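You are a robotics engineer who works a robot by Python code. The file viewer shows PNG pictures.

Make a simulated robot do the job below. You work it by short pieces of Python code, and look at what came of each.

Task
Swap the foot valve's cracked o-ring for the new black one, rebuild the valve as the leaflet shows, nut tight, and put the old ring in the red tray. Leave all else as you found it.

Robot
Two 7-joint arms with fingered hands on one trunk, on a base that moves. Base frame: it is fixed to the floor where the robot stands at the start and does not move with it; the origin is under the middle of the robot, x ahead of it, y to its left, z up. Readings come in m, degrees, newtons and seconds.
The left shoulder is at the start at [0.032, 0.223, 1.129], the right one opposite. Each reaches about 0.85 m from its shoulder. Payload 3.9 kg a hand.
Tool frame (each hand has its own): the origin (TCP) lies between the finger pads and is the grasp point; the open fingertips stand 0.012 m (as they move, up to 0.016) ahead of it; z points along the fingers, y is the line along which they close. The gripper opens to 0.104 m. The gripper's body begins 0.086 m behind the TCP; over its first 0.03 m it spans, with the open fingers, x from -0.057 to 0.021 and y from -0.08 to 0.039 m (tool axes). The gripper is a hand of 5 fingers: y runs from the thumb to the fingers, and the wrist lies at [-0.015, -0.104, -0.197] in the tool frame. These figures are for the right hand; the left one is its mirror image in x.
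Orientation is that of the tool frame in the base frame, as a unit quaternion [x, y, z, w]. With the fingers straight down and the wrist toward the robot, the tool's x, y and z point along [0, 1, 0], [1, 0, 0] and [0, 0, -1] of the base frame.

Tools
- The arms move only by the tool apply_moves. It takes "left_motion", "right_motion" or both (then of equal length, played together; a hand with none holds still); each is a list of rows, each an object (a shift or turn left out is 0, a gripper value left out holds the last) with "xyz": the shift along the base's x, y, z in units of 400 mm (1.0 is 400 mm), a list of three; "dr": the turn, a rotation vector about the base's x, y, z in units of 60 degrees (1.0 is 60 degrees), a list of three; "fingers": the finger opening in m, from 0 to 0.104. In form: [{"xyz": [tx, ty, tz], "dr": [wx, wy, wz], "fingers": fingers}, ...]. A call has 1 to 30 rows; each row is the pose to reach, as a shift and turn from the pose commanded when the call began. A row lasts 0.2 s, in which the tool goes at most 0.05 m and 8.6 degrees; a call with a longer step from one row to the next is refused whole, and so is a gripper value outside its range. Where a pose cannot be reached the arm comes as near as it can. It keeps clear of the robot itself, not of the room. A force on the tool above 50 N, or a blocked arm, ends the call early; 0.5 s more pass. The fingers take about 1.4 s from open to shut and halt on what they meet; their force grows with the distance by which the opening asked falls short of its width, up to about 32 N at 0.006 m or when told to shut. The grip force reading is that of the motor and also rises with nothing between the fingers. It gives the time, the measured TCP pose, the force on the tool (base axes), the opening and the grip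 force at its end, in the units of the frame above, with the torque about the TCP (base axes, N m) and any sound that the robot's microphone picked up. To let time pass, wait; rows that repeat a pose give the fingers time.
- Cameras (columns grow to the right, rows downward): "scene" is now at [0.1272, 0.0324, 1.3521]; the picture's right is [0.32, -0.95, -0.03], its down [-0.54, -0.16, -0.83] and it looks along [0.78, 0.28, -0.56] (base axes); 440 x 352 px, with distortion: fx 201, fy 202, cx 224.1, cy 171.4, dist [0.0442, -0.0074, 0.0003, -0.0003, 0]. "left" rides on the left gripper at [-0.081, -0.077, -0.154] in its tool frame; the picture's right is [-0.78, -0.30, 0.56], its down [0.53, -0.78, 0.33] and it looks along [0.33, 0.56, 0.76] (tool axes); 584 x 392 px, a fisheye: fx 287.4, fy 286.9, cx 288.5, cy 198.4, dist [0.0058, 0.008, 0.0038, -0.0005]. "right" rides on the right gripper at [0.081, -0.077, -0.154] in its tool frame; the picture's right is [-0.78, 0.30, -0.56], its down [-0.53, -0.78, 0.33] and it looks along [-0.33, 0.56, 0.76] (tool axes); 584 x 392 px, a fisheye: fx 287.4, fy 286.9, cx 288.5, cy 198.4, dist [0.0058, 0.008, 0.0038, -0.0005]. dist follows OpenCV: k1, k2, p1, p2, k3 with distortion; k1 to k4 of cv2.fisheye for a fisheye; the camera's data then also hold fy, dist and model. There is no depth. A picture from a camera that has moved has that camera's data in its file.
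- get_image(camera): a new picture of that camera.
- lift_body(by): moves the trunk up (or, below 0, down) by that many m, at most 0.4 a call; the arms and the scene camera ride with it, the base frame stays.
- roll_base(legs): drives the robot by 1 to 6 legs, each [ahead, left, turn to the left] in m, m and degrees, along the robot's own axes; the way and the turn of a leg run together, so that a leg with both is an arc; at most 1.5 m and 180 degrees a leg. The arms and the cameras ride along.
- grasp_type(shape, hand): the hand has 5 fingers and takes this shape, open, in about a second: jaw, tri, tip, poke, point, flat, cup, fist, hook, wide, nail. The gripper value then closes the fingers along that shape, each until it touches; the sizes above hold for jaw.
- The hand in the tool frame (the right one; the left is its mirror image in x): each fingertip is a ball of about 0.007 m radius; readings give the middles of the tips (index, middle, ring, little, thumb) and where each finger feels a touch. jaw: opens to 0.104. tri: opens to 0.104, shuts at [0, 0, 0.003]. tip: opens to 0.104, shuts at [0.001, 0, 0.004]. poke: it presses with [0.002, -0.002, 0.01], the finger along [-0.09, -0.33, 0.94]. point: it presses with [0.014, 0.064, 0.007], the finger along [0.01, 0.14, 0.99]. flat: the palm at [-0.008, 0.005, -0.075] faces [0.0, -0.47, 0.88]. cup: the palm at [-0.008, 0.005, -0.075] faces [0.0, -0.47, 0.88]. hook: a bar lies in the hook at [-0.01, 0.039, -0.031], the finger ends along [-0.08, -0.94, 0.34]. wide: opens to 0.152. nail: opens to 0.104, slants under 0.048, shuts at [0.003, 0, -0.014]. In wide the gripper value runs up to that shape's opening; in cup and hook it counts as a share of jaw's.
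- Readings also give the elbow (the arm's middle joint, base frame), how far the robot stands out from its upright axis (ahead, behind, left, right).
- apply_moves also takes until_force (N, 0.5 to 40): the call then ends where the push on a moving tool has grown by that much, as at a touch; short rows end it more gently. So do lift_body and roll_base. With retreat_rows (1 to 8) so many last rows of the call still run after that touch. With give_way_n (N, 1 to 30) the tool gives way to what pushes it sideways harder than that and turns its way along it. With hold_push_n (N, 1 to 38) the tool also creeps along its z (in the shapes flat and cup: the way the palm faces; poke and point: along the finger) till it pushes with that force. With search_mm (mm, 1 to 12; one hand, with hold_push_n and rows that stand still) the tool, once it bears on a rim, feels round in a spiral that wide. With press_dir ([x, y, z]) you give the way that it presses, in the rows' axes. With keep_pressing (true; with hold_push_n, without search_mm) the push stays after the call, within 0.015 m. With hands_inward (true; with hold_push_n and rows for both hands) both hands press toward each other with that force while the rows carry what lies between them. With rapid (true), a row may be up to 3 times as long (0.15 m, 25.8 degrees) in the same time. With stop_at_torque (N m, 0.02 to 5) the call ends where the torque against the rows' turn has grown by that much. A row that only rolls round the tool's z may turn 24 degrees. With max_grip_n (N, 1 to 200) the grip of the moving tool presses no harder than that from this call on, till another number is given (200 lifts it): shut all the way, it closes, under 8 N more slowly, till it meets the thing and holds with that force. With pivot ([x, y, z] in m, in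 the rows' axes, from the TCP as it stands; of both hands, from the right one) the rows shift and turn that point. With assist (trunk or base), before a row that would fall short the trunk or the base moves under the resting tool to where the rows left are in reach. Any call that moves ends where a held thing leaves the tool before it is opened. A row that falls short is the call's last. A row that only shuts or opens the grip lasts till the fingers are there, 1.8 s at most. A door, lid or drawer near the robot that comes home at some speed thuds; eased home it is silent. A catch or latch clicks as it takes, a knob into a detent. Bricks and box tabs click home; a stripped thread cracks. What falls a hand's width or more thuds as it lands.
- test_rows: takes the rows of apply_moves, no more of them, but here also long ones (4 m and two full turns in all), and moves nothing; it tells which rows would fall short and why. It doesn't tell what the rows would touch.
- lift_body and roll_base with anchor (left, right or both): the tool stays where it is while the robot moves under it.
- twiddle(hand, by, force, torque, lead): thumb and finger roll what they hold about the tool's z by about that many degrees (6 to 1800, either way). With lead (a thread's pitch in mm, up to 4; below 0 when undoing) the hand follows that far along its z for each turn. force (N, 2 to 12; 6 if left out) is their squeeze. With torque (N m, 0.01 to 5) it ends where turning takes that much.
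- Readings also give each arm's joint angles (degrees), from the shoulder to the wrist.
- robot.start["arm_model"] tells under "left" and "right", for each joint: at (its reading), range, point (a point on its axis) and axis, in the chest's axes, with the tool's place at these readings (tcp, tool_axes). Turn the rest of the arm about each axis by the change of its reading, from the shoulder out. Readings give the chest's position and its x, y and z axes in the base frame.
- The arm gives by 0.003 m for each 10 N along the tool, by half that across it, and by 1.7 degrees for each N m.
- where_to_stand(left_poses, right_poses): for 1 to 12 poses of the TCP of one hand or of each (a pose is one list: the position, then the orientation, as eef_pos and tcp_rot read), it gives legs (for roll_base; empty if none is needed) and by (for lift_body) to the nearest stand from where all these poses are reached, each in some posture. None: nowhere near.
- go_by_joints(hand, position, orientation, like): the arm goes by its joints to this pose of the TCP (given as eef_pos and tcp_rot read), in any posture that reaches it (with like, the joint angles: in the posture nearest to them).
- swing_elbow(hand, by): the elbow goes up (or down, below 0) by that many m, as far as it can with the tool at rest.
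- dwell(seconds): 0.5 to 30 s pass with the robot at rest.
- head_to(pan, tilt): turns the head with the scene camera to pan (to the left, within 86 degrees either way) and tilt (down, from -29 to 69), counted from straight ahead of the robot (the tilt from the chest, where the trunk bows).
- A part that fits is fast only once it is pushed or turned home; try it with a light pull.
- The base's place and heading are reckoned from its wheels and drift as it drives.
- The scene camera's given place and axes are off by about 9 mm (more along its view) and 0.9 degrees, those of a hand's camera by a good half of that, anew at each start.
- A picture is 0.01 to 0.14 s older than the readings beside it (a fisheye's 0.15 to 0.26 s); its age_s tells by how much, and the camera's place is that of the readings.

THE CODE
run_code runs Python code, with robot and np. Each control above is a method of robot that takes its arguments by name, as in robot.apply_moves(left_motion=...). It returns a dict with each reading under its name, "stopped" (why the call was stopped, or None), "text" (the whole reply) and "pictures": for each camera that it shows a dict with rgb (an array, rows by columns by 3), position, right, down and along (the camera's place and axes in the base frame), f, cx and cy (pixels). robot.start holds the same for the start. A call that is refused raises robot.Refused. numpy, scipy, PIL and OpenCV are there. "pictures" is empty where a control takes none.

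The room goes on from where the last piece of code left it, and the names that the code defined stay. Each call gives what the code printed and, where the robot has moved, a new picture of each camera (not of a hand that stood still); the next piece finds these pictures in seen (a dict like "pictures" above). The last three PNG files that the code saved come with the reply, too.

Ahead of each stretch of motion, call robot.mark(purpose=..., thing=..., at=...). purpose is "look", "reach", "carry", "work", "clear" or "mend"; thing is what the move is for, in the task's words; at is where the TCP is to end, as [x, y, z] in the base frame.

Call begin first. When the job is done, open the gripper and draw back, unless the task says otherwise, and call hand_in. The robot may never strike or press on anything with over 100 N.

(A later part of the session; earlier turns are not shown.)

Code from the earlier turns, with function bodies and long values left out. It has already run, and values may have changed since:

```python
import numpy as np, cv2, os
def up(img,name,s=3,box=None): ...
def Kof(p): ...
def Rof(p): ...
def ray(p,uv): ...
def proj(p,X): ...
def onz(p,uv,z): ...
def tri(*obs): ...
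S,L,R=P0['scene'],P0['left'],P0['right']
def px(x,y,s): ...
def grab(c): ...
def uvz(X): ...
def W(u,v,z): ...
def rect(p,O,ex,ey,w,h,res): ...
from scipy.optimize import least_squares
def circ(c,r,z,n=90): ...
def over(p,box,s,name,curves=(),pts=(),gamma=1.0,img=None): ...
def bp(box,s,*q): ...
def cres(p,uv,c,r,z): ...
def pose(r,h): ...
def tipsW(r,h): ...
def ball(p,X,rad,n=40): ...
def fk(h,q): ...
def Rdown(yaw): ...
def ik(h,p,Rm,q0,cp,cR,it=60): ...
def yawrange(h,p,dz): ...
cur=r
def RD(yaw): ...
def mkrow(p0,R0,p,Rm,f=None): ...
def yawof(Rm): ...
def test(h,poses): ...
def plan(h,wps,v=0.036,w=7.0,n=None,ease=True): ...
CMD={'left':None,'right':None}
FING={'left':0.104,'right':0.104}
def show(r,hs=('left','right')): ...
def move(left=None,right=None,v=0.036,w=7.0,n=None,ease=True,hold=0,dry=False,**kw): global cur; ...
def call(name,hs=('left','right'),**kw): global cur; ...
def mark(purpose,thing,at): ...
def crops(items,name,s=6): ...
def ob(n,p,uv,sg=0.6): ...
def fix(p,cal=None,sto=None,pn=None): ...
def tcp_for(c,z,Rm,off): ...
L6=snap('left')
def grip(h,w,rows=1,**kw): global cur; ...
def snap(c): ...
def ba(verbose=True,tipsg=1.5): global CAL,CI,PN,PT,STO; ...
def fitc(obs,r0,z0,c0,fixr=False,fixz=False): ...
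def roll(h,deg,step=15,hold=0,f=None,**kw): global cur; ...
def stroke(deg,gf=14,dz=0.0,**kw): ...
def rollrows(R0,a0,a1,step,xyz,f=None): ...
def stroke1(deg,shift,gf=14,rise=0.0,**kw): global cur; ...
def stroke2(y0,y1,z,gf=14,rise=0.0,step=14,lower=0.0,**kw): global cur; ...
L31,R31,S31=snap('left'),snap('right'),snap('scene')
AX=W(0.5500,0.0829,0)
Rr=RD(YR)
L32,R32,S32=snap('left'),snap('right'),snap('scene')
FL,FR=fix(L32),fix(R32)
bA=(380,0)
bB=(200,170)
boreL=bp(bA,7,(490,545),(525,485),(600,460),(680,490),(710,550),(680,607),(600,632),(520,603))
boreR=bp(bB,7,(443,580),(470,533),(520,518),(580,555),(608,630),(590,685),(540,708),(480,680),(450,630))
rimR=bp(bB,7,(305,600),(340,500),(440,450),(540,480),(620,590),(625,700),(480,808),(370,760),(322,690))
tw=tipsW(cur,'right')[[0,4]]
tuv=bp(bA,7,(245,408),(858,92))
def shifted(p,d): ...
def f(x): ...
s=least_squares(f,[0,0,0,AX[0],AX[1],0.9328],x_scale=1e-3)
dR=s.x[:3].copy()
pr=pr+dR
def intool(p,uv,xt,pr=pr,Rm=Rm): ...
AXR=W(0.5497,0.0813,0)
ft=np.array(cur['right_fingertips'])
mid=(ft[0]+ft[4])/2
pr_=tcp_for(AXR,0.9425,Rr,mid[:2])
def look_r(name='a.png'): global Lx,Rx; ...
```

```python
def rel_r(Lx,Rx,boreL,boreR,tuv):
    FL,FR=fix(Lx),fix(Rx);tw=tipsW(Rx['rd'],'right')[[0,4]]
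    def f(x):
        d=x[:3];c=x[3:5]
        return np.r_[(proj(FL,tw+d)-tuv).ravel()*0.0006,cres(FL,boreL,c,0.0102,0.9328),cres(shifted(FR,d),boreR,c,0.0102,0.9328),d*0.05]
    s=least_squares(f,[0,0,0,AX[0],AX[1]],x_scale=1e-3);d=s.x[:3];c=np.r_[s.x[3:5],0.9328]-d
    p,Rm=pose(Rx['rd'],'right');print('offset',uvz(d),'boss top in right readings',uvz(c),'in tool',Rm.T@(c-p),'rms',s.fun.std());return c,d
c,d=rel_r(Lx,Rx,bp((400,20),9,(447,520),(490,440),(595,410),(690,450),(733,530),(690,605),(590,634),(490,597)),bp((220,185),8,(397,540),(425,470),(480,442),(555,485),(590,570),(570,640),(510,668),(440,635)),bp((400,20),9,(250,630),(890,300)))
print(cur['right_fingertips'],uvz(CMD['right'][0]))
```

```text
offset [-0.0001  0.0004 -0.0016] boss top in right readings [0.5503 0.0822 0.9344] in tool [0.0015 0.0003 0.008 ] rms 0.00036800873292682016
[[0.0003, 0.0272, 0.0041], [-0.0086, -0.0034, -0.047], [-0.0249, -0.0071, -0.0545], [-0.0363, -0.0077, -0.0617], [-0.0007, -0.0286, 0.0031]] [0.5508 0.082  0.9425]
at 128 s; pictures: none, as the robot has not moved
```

```python
p0,R0=CMD['right'];p1=p0+R0@np.array([0.0015,0.0009,0])
rows=[mkrow(p0,R0,p1-[0,0,0.001],R0,0.0365)]*2+[mkrow(p0,R0,p1-[0,0,z],R0) for z in np.arange(0.002,0.0101,0.0008)]
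cur=robot.apply_moves(right_motion=rows,until_force=1.8);FING['right']=0.0365
CMD['right']=None if cur['stopped'] else (p1-[0,0,0.01],R0)
show(cur,('right',));print(cur['right_fingertips'])
look_r()
```

```text
t 130.9 stopped: None
right uvz [0.5517 0.0831 0.9333] yaw 29.9 tilt 0.3 F(uvz) [-0.9 -0.2  1. ] T [-0.02  0.04 -0.03] w 0.037 gf 0.0 q [78.3, 8.8, -79.0, 110.0, -136.2, 88.7, -113.3] elb [ 0.5  -0.28  1.07]
   left_touch : [[-0.007, 0.0152, 0.0047], [0.0057, 0.0148, 0.003], None, None, [-0.0004, -0.0167, 0.0022]]
   right_touch : [None, None, None, None, [0.0, -0.0235, 0.0094]]
   right joints allow a turn about the tool's z of : [130.0, -50.0]
[[-0.0006, 0.0259, 0.0044], [-0.0086, -0.0034, -0.047], [-0.0249, -0.0071, -0.0545], [-0.0363, -0.0077, -0.0617], [-0.0002, -0.0256, 0.0034]]
at 131 s; pictures: scene, right, a.png, b.png
```

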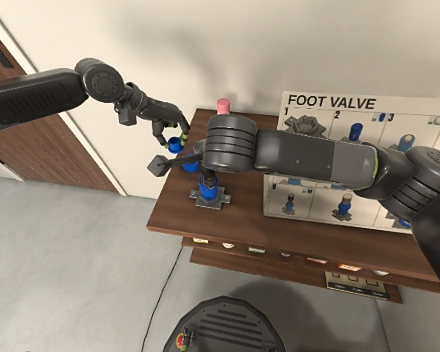

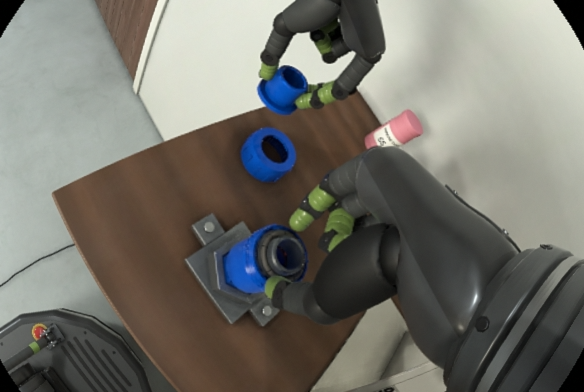

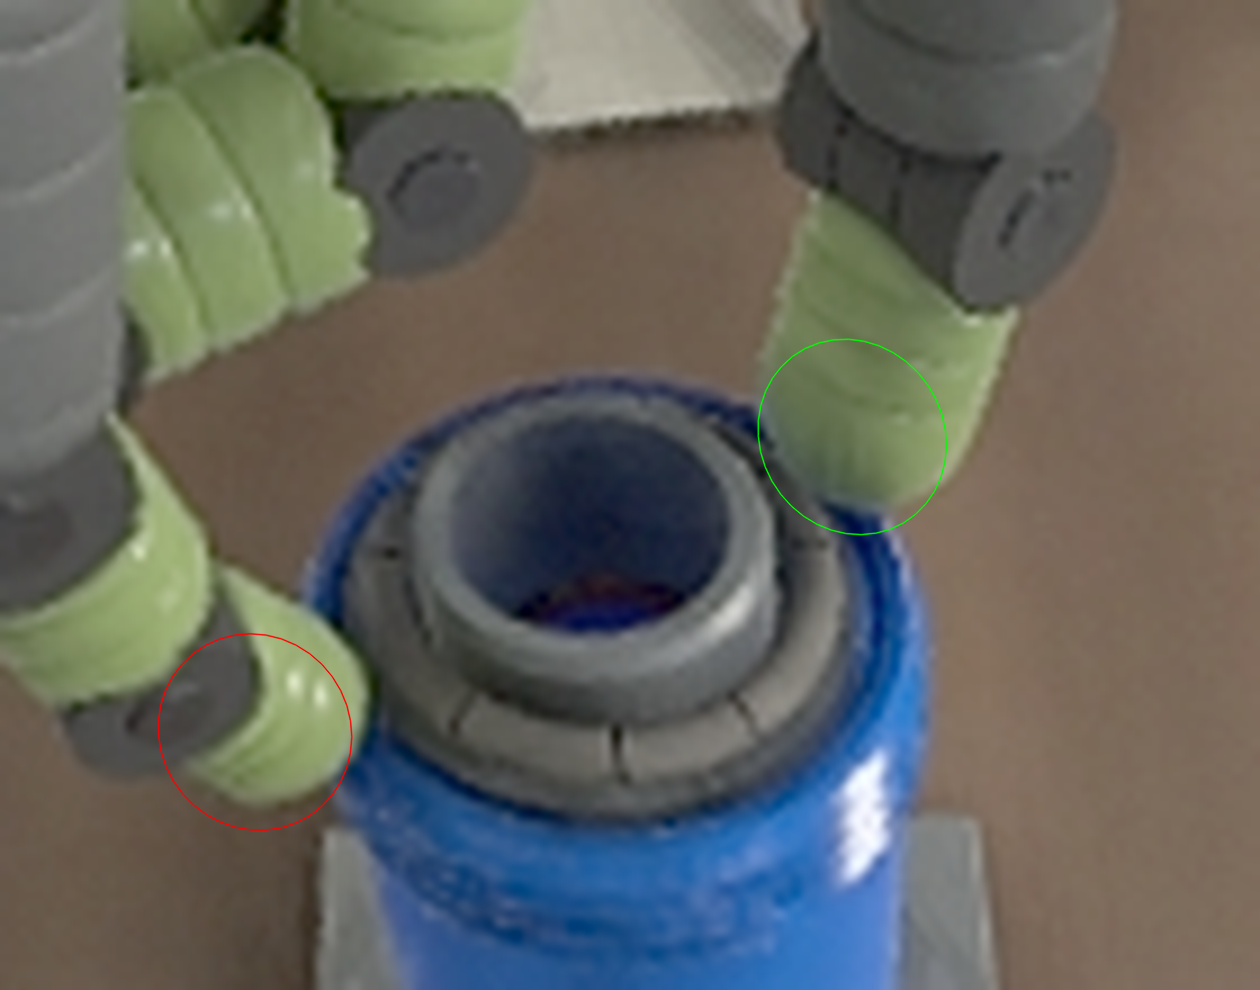

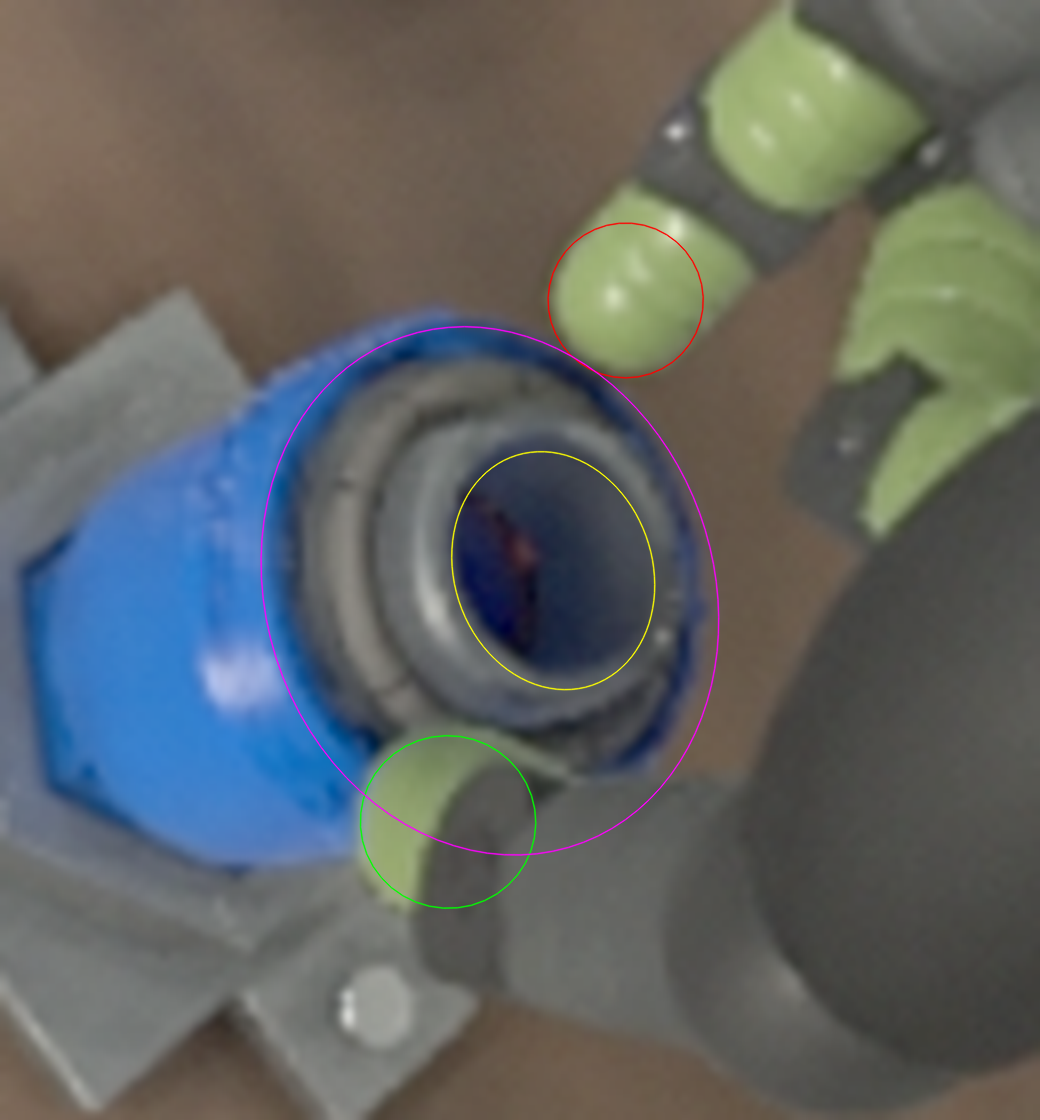

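```python
p0,R0=CMD['right'];p1=p0+[0,0,0.0022]
mark('work','cracked o-ring',p1)
rows=[mkrow(p0,R0,p1,R0)]*2+[mkrow(p0,R0,p1,R0,0.0)]*3
cur=robot.apply_moves(right_motion=rows,max_grip_n=5);FING['right']=0.0;CMD['right']=(p1,R0)
show(cur,('right',));print(cur['right_fingertips']);RING_POSE=pose(cur,'right');RING_CMD=(p1,R0)
look_r();Lg,Rg_=Lx,Rx
```

```text
t 133.0 stopped: None
right uvz [0.5519 0.0826 0.9352] yaw 29.8 tilt 0.5 F(uvz) [-0.8  0.2  3.7] T [ 0.01 -0.01 -0.01] w 0.0264 gf 5.5 q [78.6, 8.6, -78.8, 110.1, -136.0, 88.9, -113.3] elb [ 0.5  -0.28  1.07]
   left_mean force : [0.01, 0.06, -0.17]
   left_touch : [[-0.0093, 0.016, 0.0047], [0.0063, 0.0136, 0.0057], None, None, [-0.0005, -0.0161, 0.0035]]
   right_mean force : [0.07, -0.72, 2.16]
   right_touch : [[0.001, 0.0177, 0.0092], None, None, None, [-0.0018, -0.0166, 0.0092]]
   right joints allow a turn about the tool's z of : [130.0, -50.0]
[[0.0006, 0.017, 0.0026], [-0.0076, -0.0047, -0.0557], [-0.0243, -0.0056, -0.0627], [-0.0372, -0.007, -0.0678], [0.0001, -0.0172, 0.0014]]
at 133 s; pictures: scene, right, a.png, b.png
```

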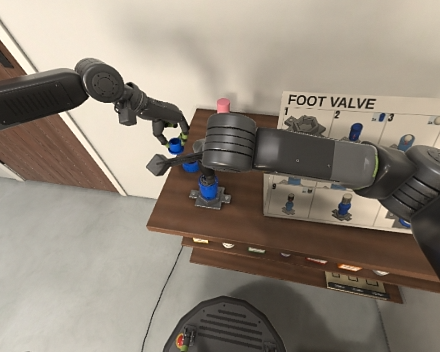

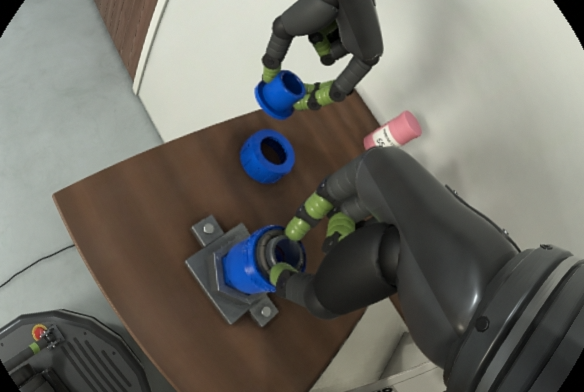

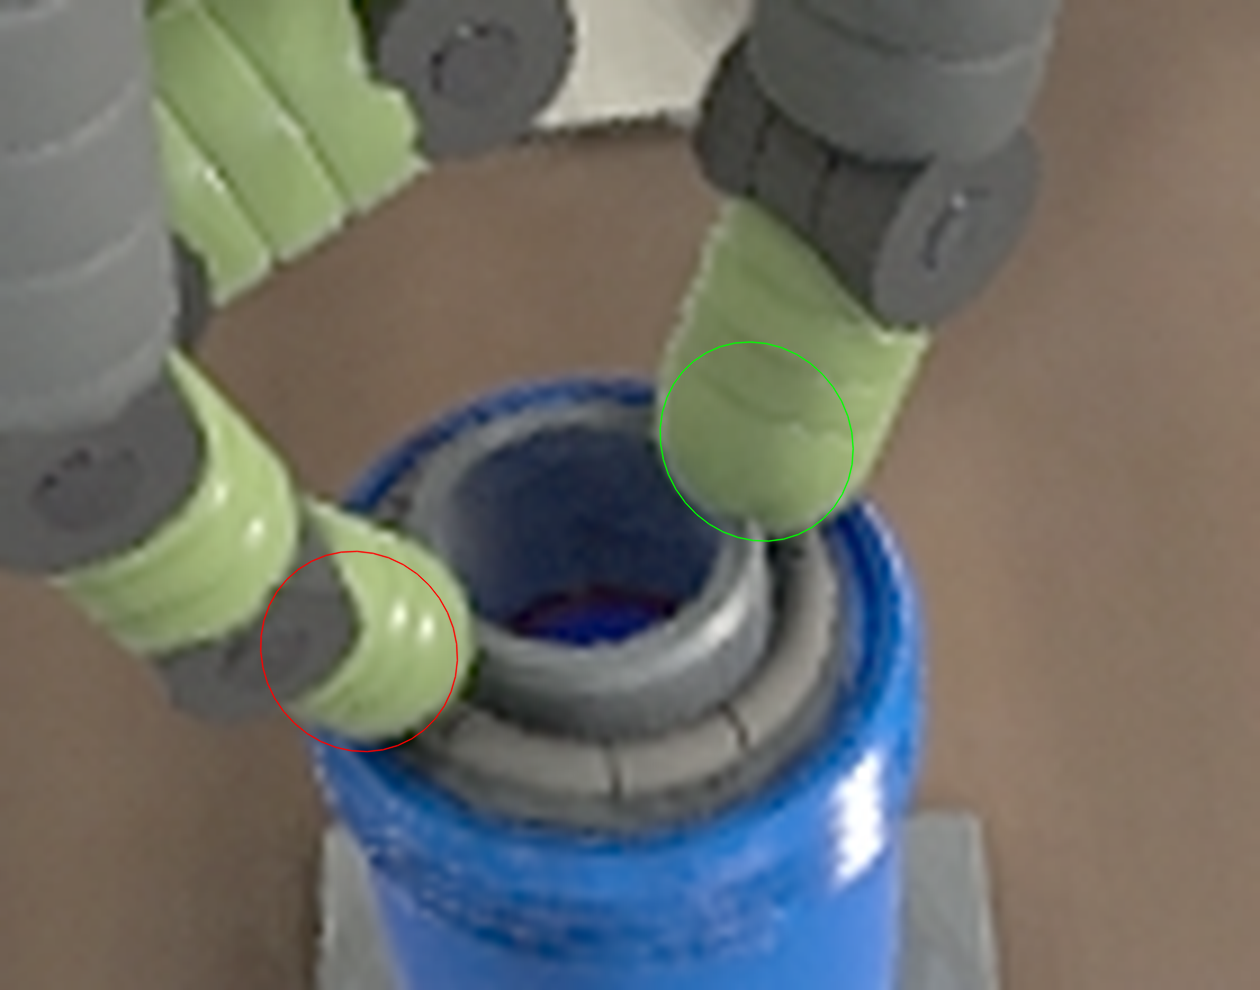

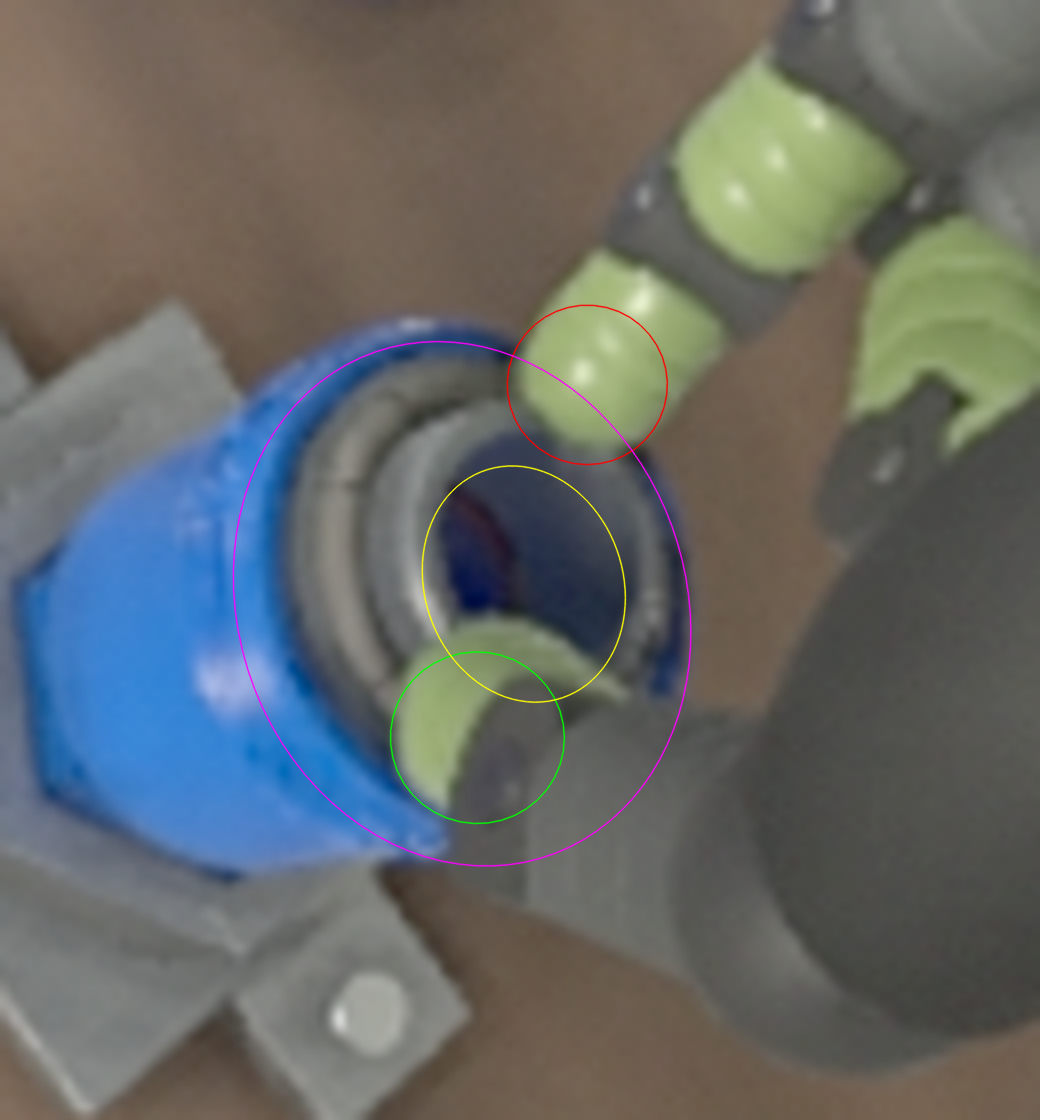

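```python
c,d=rel_r(Lx,Rx,bp((400,20),9,(447,535),(490,455),(595,422),(725,545),(685,620),(590,648),(500,620)),bp((220,185),8,(437,530),(465,460),(520,428),(635,520),(640,590),(445,590)),bp((400,20),9,(378,640),(762,435)))
over(Lx,(420,45,520,125),13,'a.png',gamma=0.55)
over(Rx,(245,215,315,300),13,'b.png',gamma=0.55)
FL=fix(L31)
over(FL,(425,55,510,125),15,'c.png',[circ(AX,0.0232,0.9240),circ(AX,0.0195,0.9258),circ(AX,0.0168,0.9297),circ(AX,0.0131,0.9328)],gamma=0.5);
```

```text
offset [-0.0008  0.0003 -0.0023] boss top in right readings [0.5512 0.0833 0.9351] in tool [ 0.001  -0.0003  0.0001] rms 0.0002917680787785288
at 133 s; pictures: a.png, b.png, c.png
```

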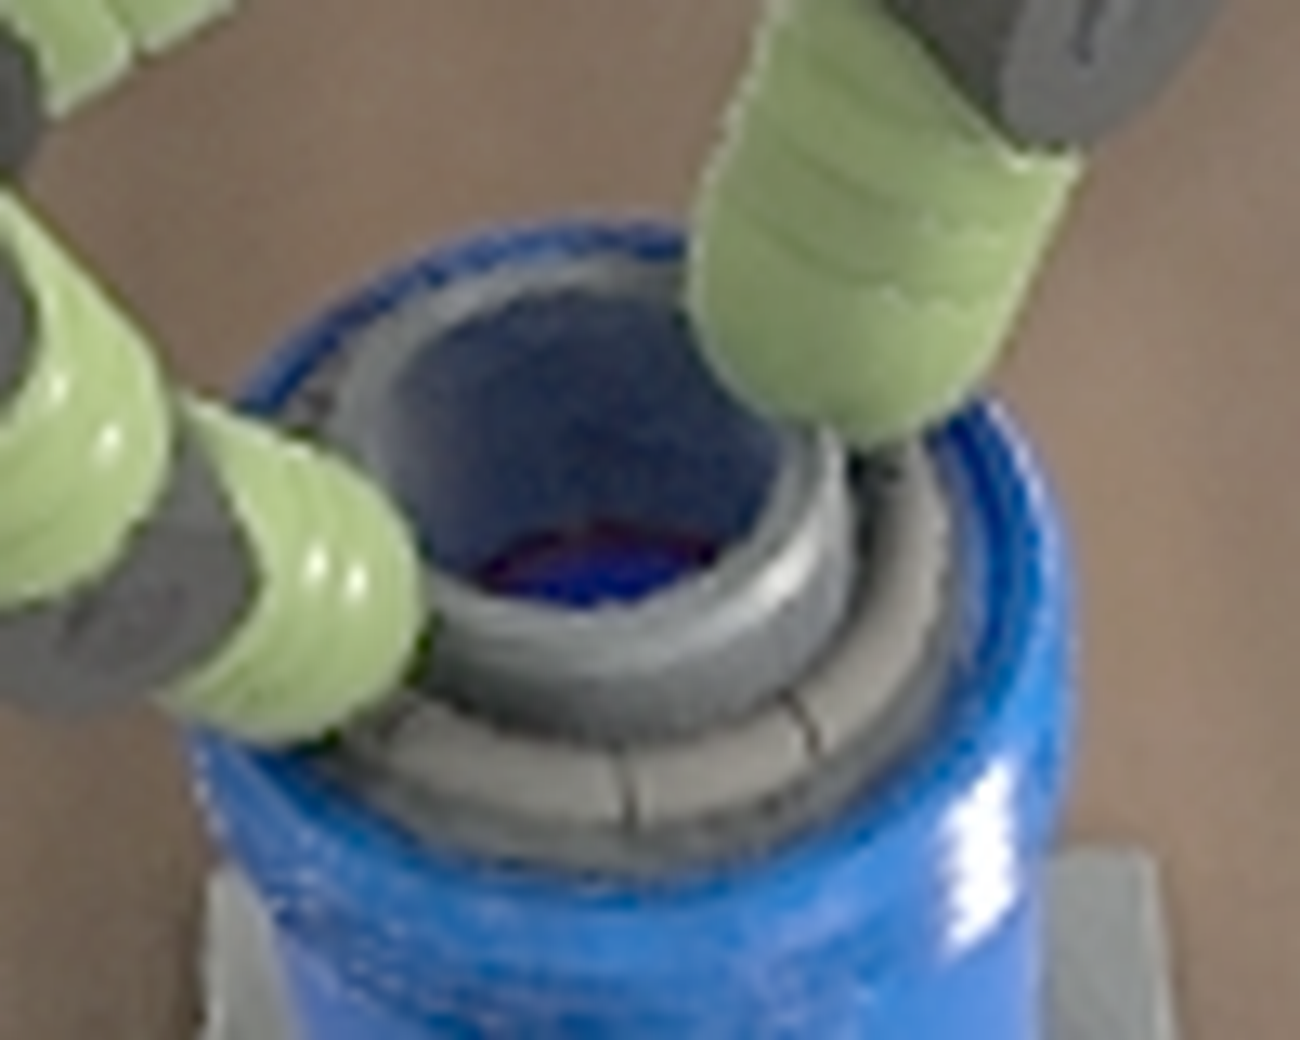

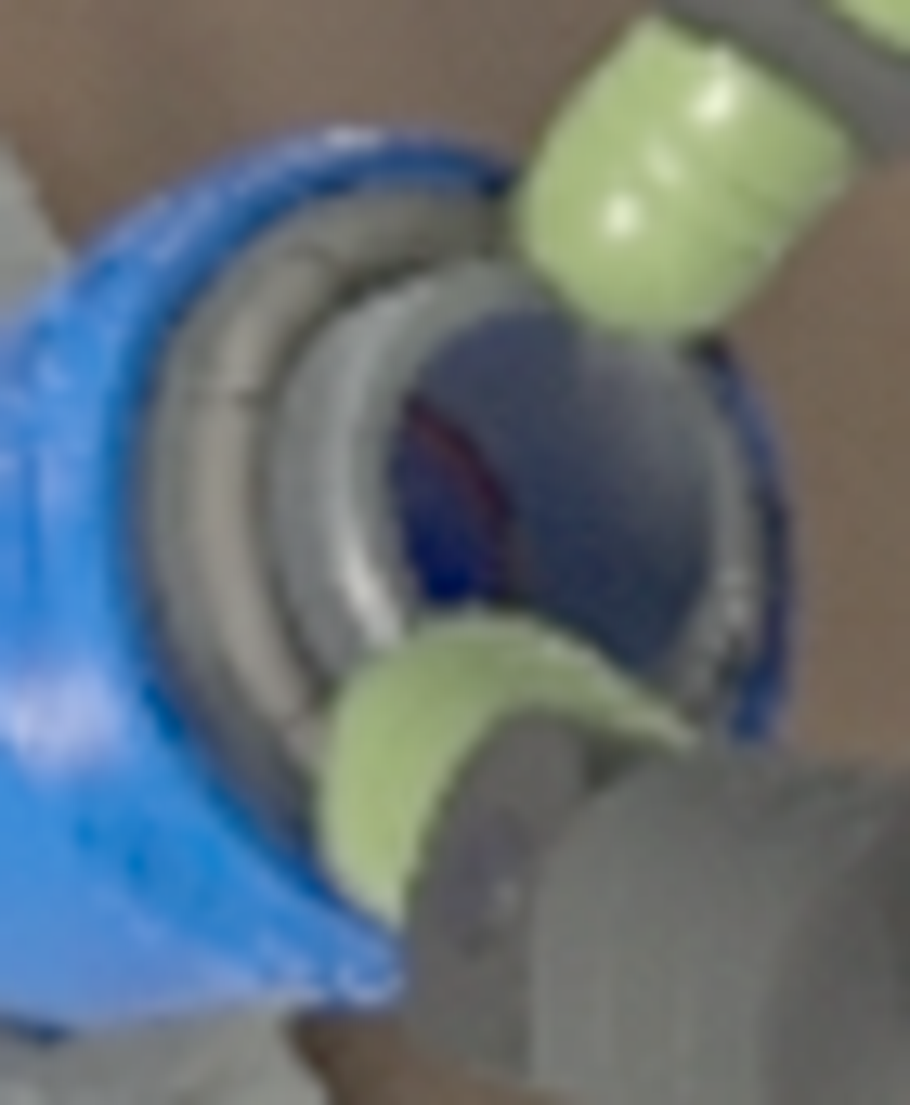

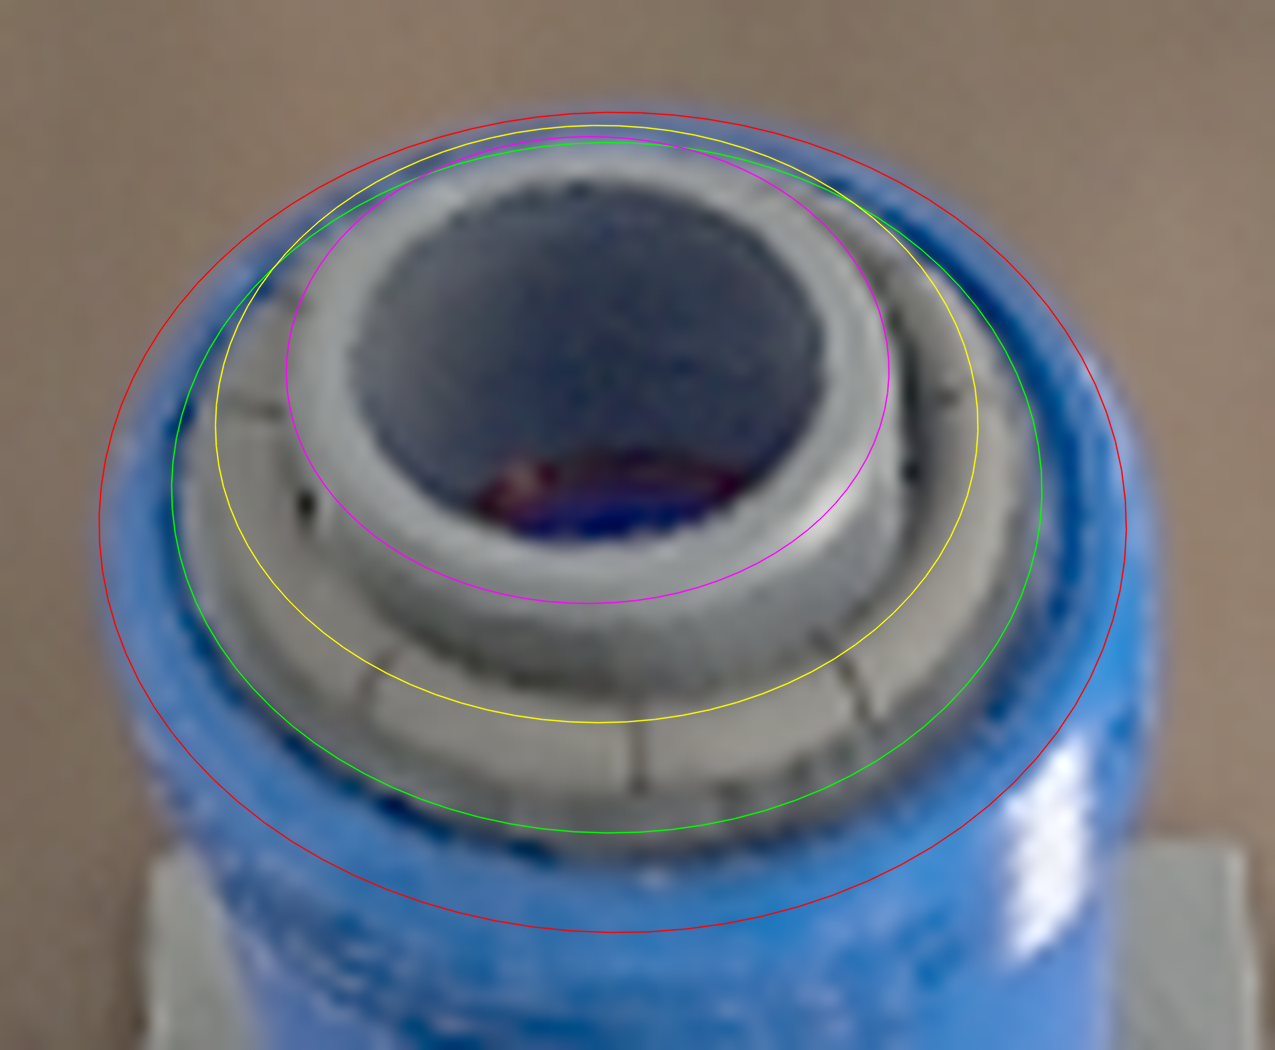

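```python
mark('mend','cracked o-ring',RING_POSE[0]-[0,0,0.003])
grip('right',0.0375)
p0,R0=CMD['right'];p1=p0+[0,0,-0.0032]
rows=[mkrow(p0,R0,p0+(p1-p0)*k,R0) for k in(0.4,0.8,1,1,1)]
cur=robot.apply_moves(right_motion=rows);CMD['right']=(p1,R0);show(cur,('right',));print(cur['right_fingertips'])
```

```text
t 134.3 stopped: None
right uvz [0.5519 0.0829 0.9331] yaw 29.6 tilt 0.2 F(uvz) [-0.9 -0.2  0.1] T [ 0.05 -0.01 -0.02] w 0.04 gf 0.1 q [78.5, 8.7, -78.9, 110.0, -136.0, 88.9, -113.3] elb [ 0.5  -0.28  1.07]
   left_mean force : [0.09, -0.1, -0.13]
   left_touch : [[-0.0089, 0.0151, 0.0039], [0.0054, 0.0132, 0.006], None, None, [0.0002, -0.0165, 0.0026]]
   right_mean force : [-0.01, -0.17, 1.93]
   right joints allow a turn about the tool's z of : [130.0, -50.0]
t 135.4 stopped: None
right uvz [0.551  0.0827 0.9335] yaw 29.6 tilt 0.1 F(uvz) [-1.1 -1.1  1.9] T [-0.01  0.06  0.  ] w 0.0389 gf 0.1 q [78.3, 8.7, -79.1, 110.0, -136.2, 88.7, -113.2] elb [ 0.5  -0.28  1.07]
   left_mean force : [-0.22, 0.43, -0.12]
   left_touch : [[-0.0094, 0.0161, 0.0037], [0.0056, 0.0128, 0.0063], None, None, [-0.0003, -0.0156, 0.003]]
   right_mean force : [0.0, -0.63, 1.7]
   right_touch : [None, None, None, None, [-0.0009, -0.0244, 0.0079]]
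   right joints allow a turn about the tool's z of : [130.0, -50.0]
[[-0.0002, 0.0264, 0.0041], [-0.0087, -0.0044, -0.0472], [-0.025, -0.0073, -0.0551], [-0.036, -0.0095, -0.0619], [0.0005, -0.027, 0.0037]]
at 135 s; pictures: scene, right
```

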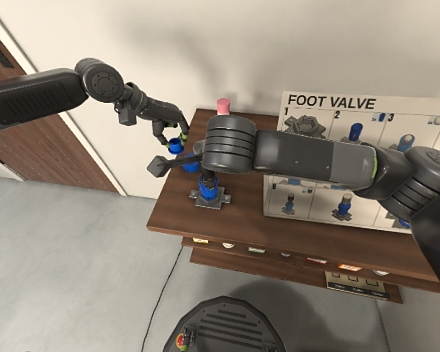

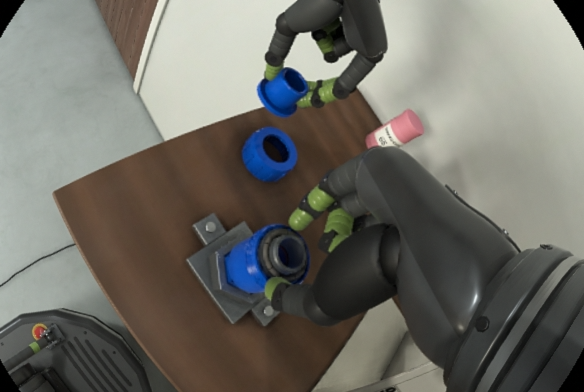

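```python
p0,R0=CMD['right'];p1=p0+[0,0,-0.0005]
mark('work','cracked o-ring',p1)
rows=[mkrow(p0,R0,p1,R0)]+[mkrow(p0,R0,p1,R0,0.028)]*3
cur=robot.apply_moves(right_motion=rows,max_grip_n=4);FING['right']=0.028;CMD['right']=(p1,R0)
show(cur,('right',));print(cur['right_fingertips']);RING_POSE=pose(cur,'right');RING_CMD=(p1,R0)
Lx,Rx=snap('left'),snap('right');over(Lx,(420,45,520,125),13,'a.png',gamma=0.55);over(Rx,(245,205,325,305),11,'b.png',gamma=0.55);
```

```text
t 136.9 stopped: None
right uvz [0.5517 0.0821 0.9334] yaw 29.5 tilt 0.5 F(uvz) [-0.2 -0.3  4.2] T [-0.04 -0.02  0.  ] w 0.029 gf 3.5 q [78.4, 8.7, -79.0, 110.0, -136.3, 88.7, -113.2] elb [ 0.5  -0.28  1.07]
   left_mean force : [0.2, 0.16, -0.16]
   left_touch : [[-0.009, 0.0161, 0.0048], [0.0062, 0.0131, 0.0057], None, None, [0.0001, -0.0154, 0.0035]]
   right_mean force : [0.38, -0.59, 4.95]
   right_touch : [[0.0, 0.0203, 0.0094], None, None, None, [-0.0007, -0.0235, 0.0102]]
   right joints allow a turn about the tool's z of : [120.0, -50.0]
[[0.0007, 0.0198, 0.0037], [-0.0085, -0.0036, -0.0549], [-0.0252, -0.0055, -0.0605], [-0.0367, -0.0072, -0.0668], [-0.0005, -0.0229, 0.003]]
at 137 s; pictures: scene, right, a.png, b.png
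```

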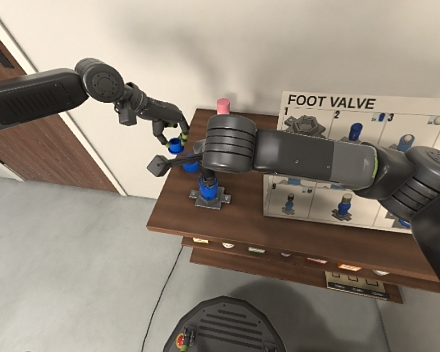

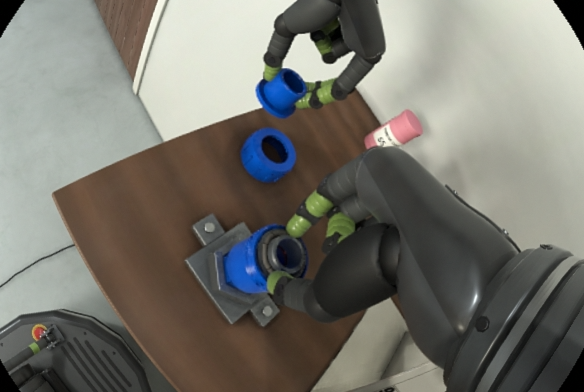

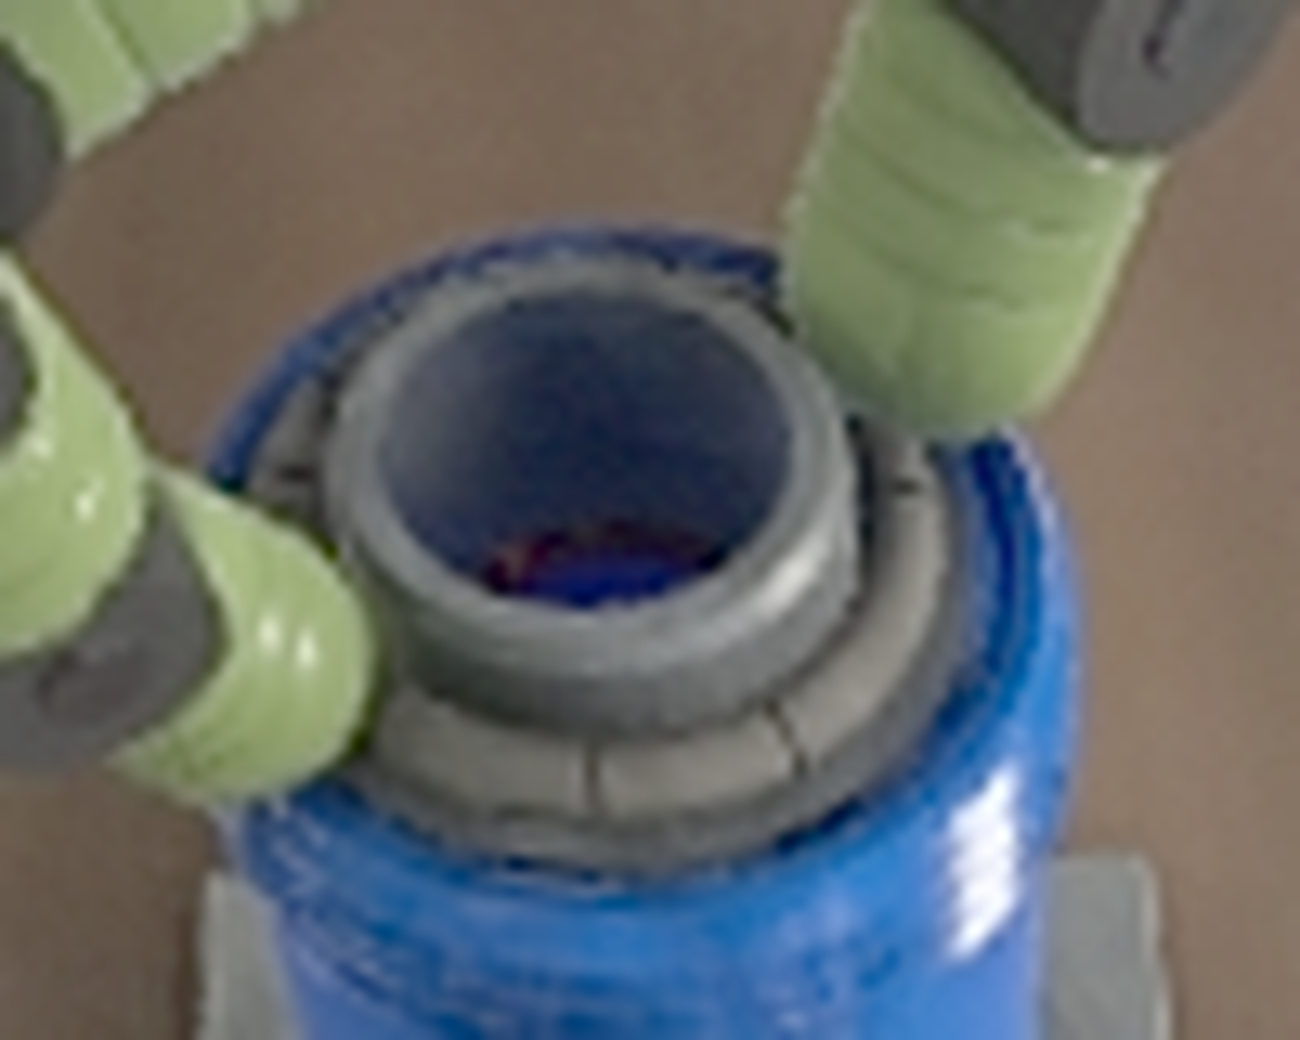

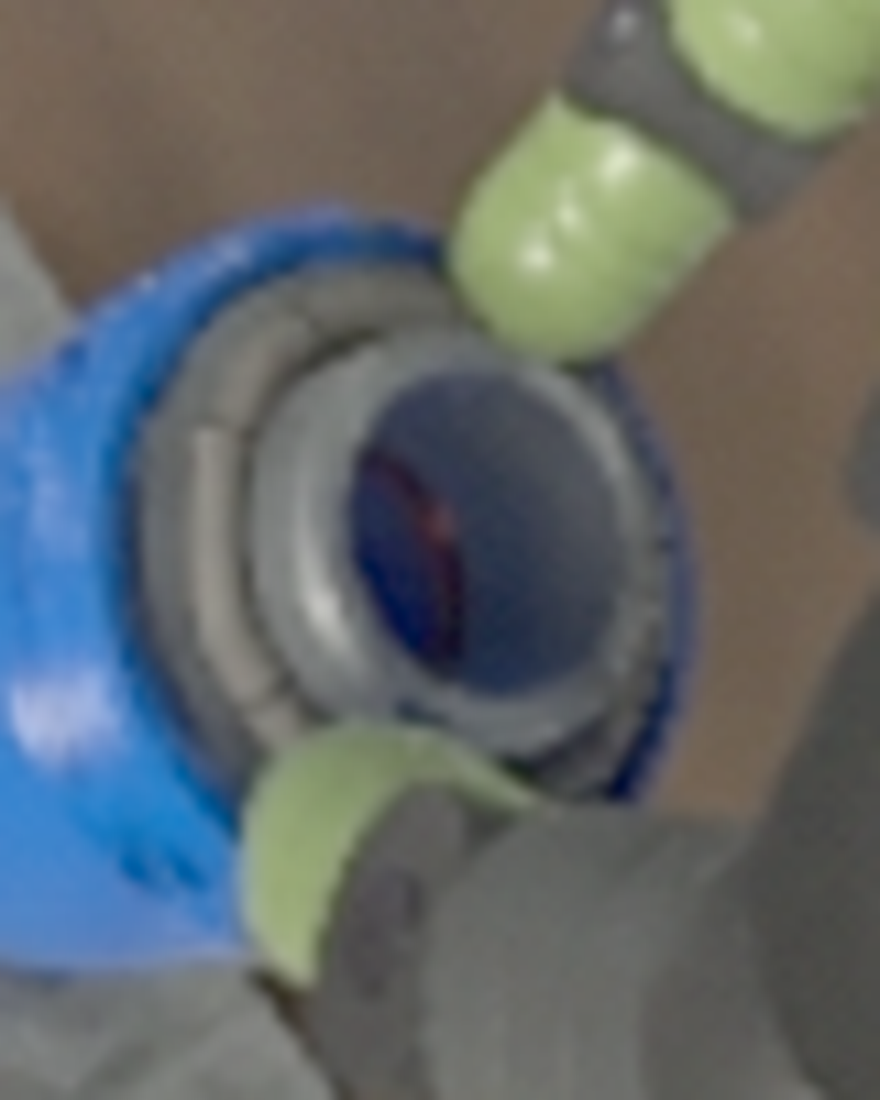

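```python
p0,R0=CMD['right'];p1=p0+[0,0,0.0065]
move(right=[(p1,R0)],n=5,ease=False,hold=2);print(cur['right_fingertips'])
Lx,Rx=snap('left'),snap('right');over(Lx,(420,40,520,125),13,'a.png',gamma=0.55);over(Rx,(240,205,325,305),11,'b.png',gamma=0.55);
```

```text
t 138.8 stopped: None
right uvz [0.5518 0.0829 0.9384] yaw 29.6 tilt 0.3 F(uvz) [-0.6  0.   1.1] T [ 0.01 -0.01 -0.02] w 0.0235 gf 1.1 q [78.9, 8.6, -78.6, 110.0, -135.5, 89.1, -113.3] elb [ 0.5  -0.28  1.07]
   left_mean force : [-0.03, -0.13, -0.81]
   left_touch : [[-0.0095, 0.0163, 0.0042], [0.0056, 0.0124, 0.0061], None, None, [0.0007, -0.0156, 0.003]]
   right_mean force : [0.23, -0.31, 0.4]
   right_touch : [[0.0, 0.0124, 0.0072], None, None, None, [0.0004, -0.0147, 0.0073]]
   right joints allow a turn about the tool's z of : [120.0, -50.0]
[[-0.0001, 0.0173, 0.0025], [-0.0082, -0.002, -0.0531], [-0.0252, -0.0055, -0.0605], [-0.0367, -0.0072, -0.0668], [-0.0003, -0.0185, 0.0033]]
at 139 s; pictures: scene, right, a.png, b.png
```

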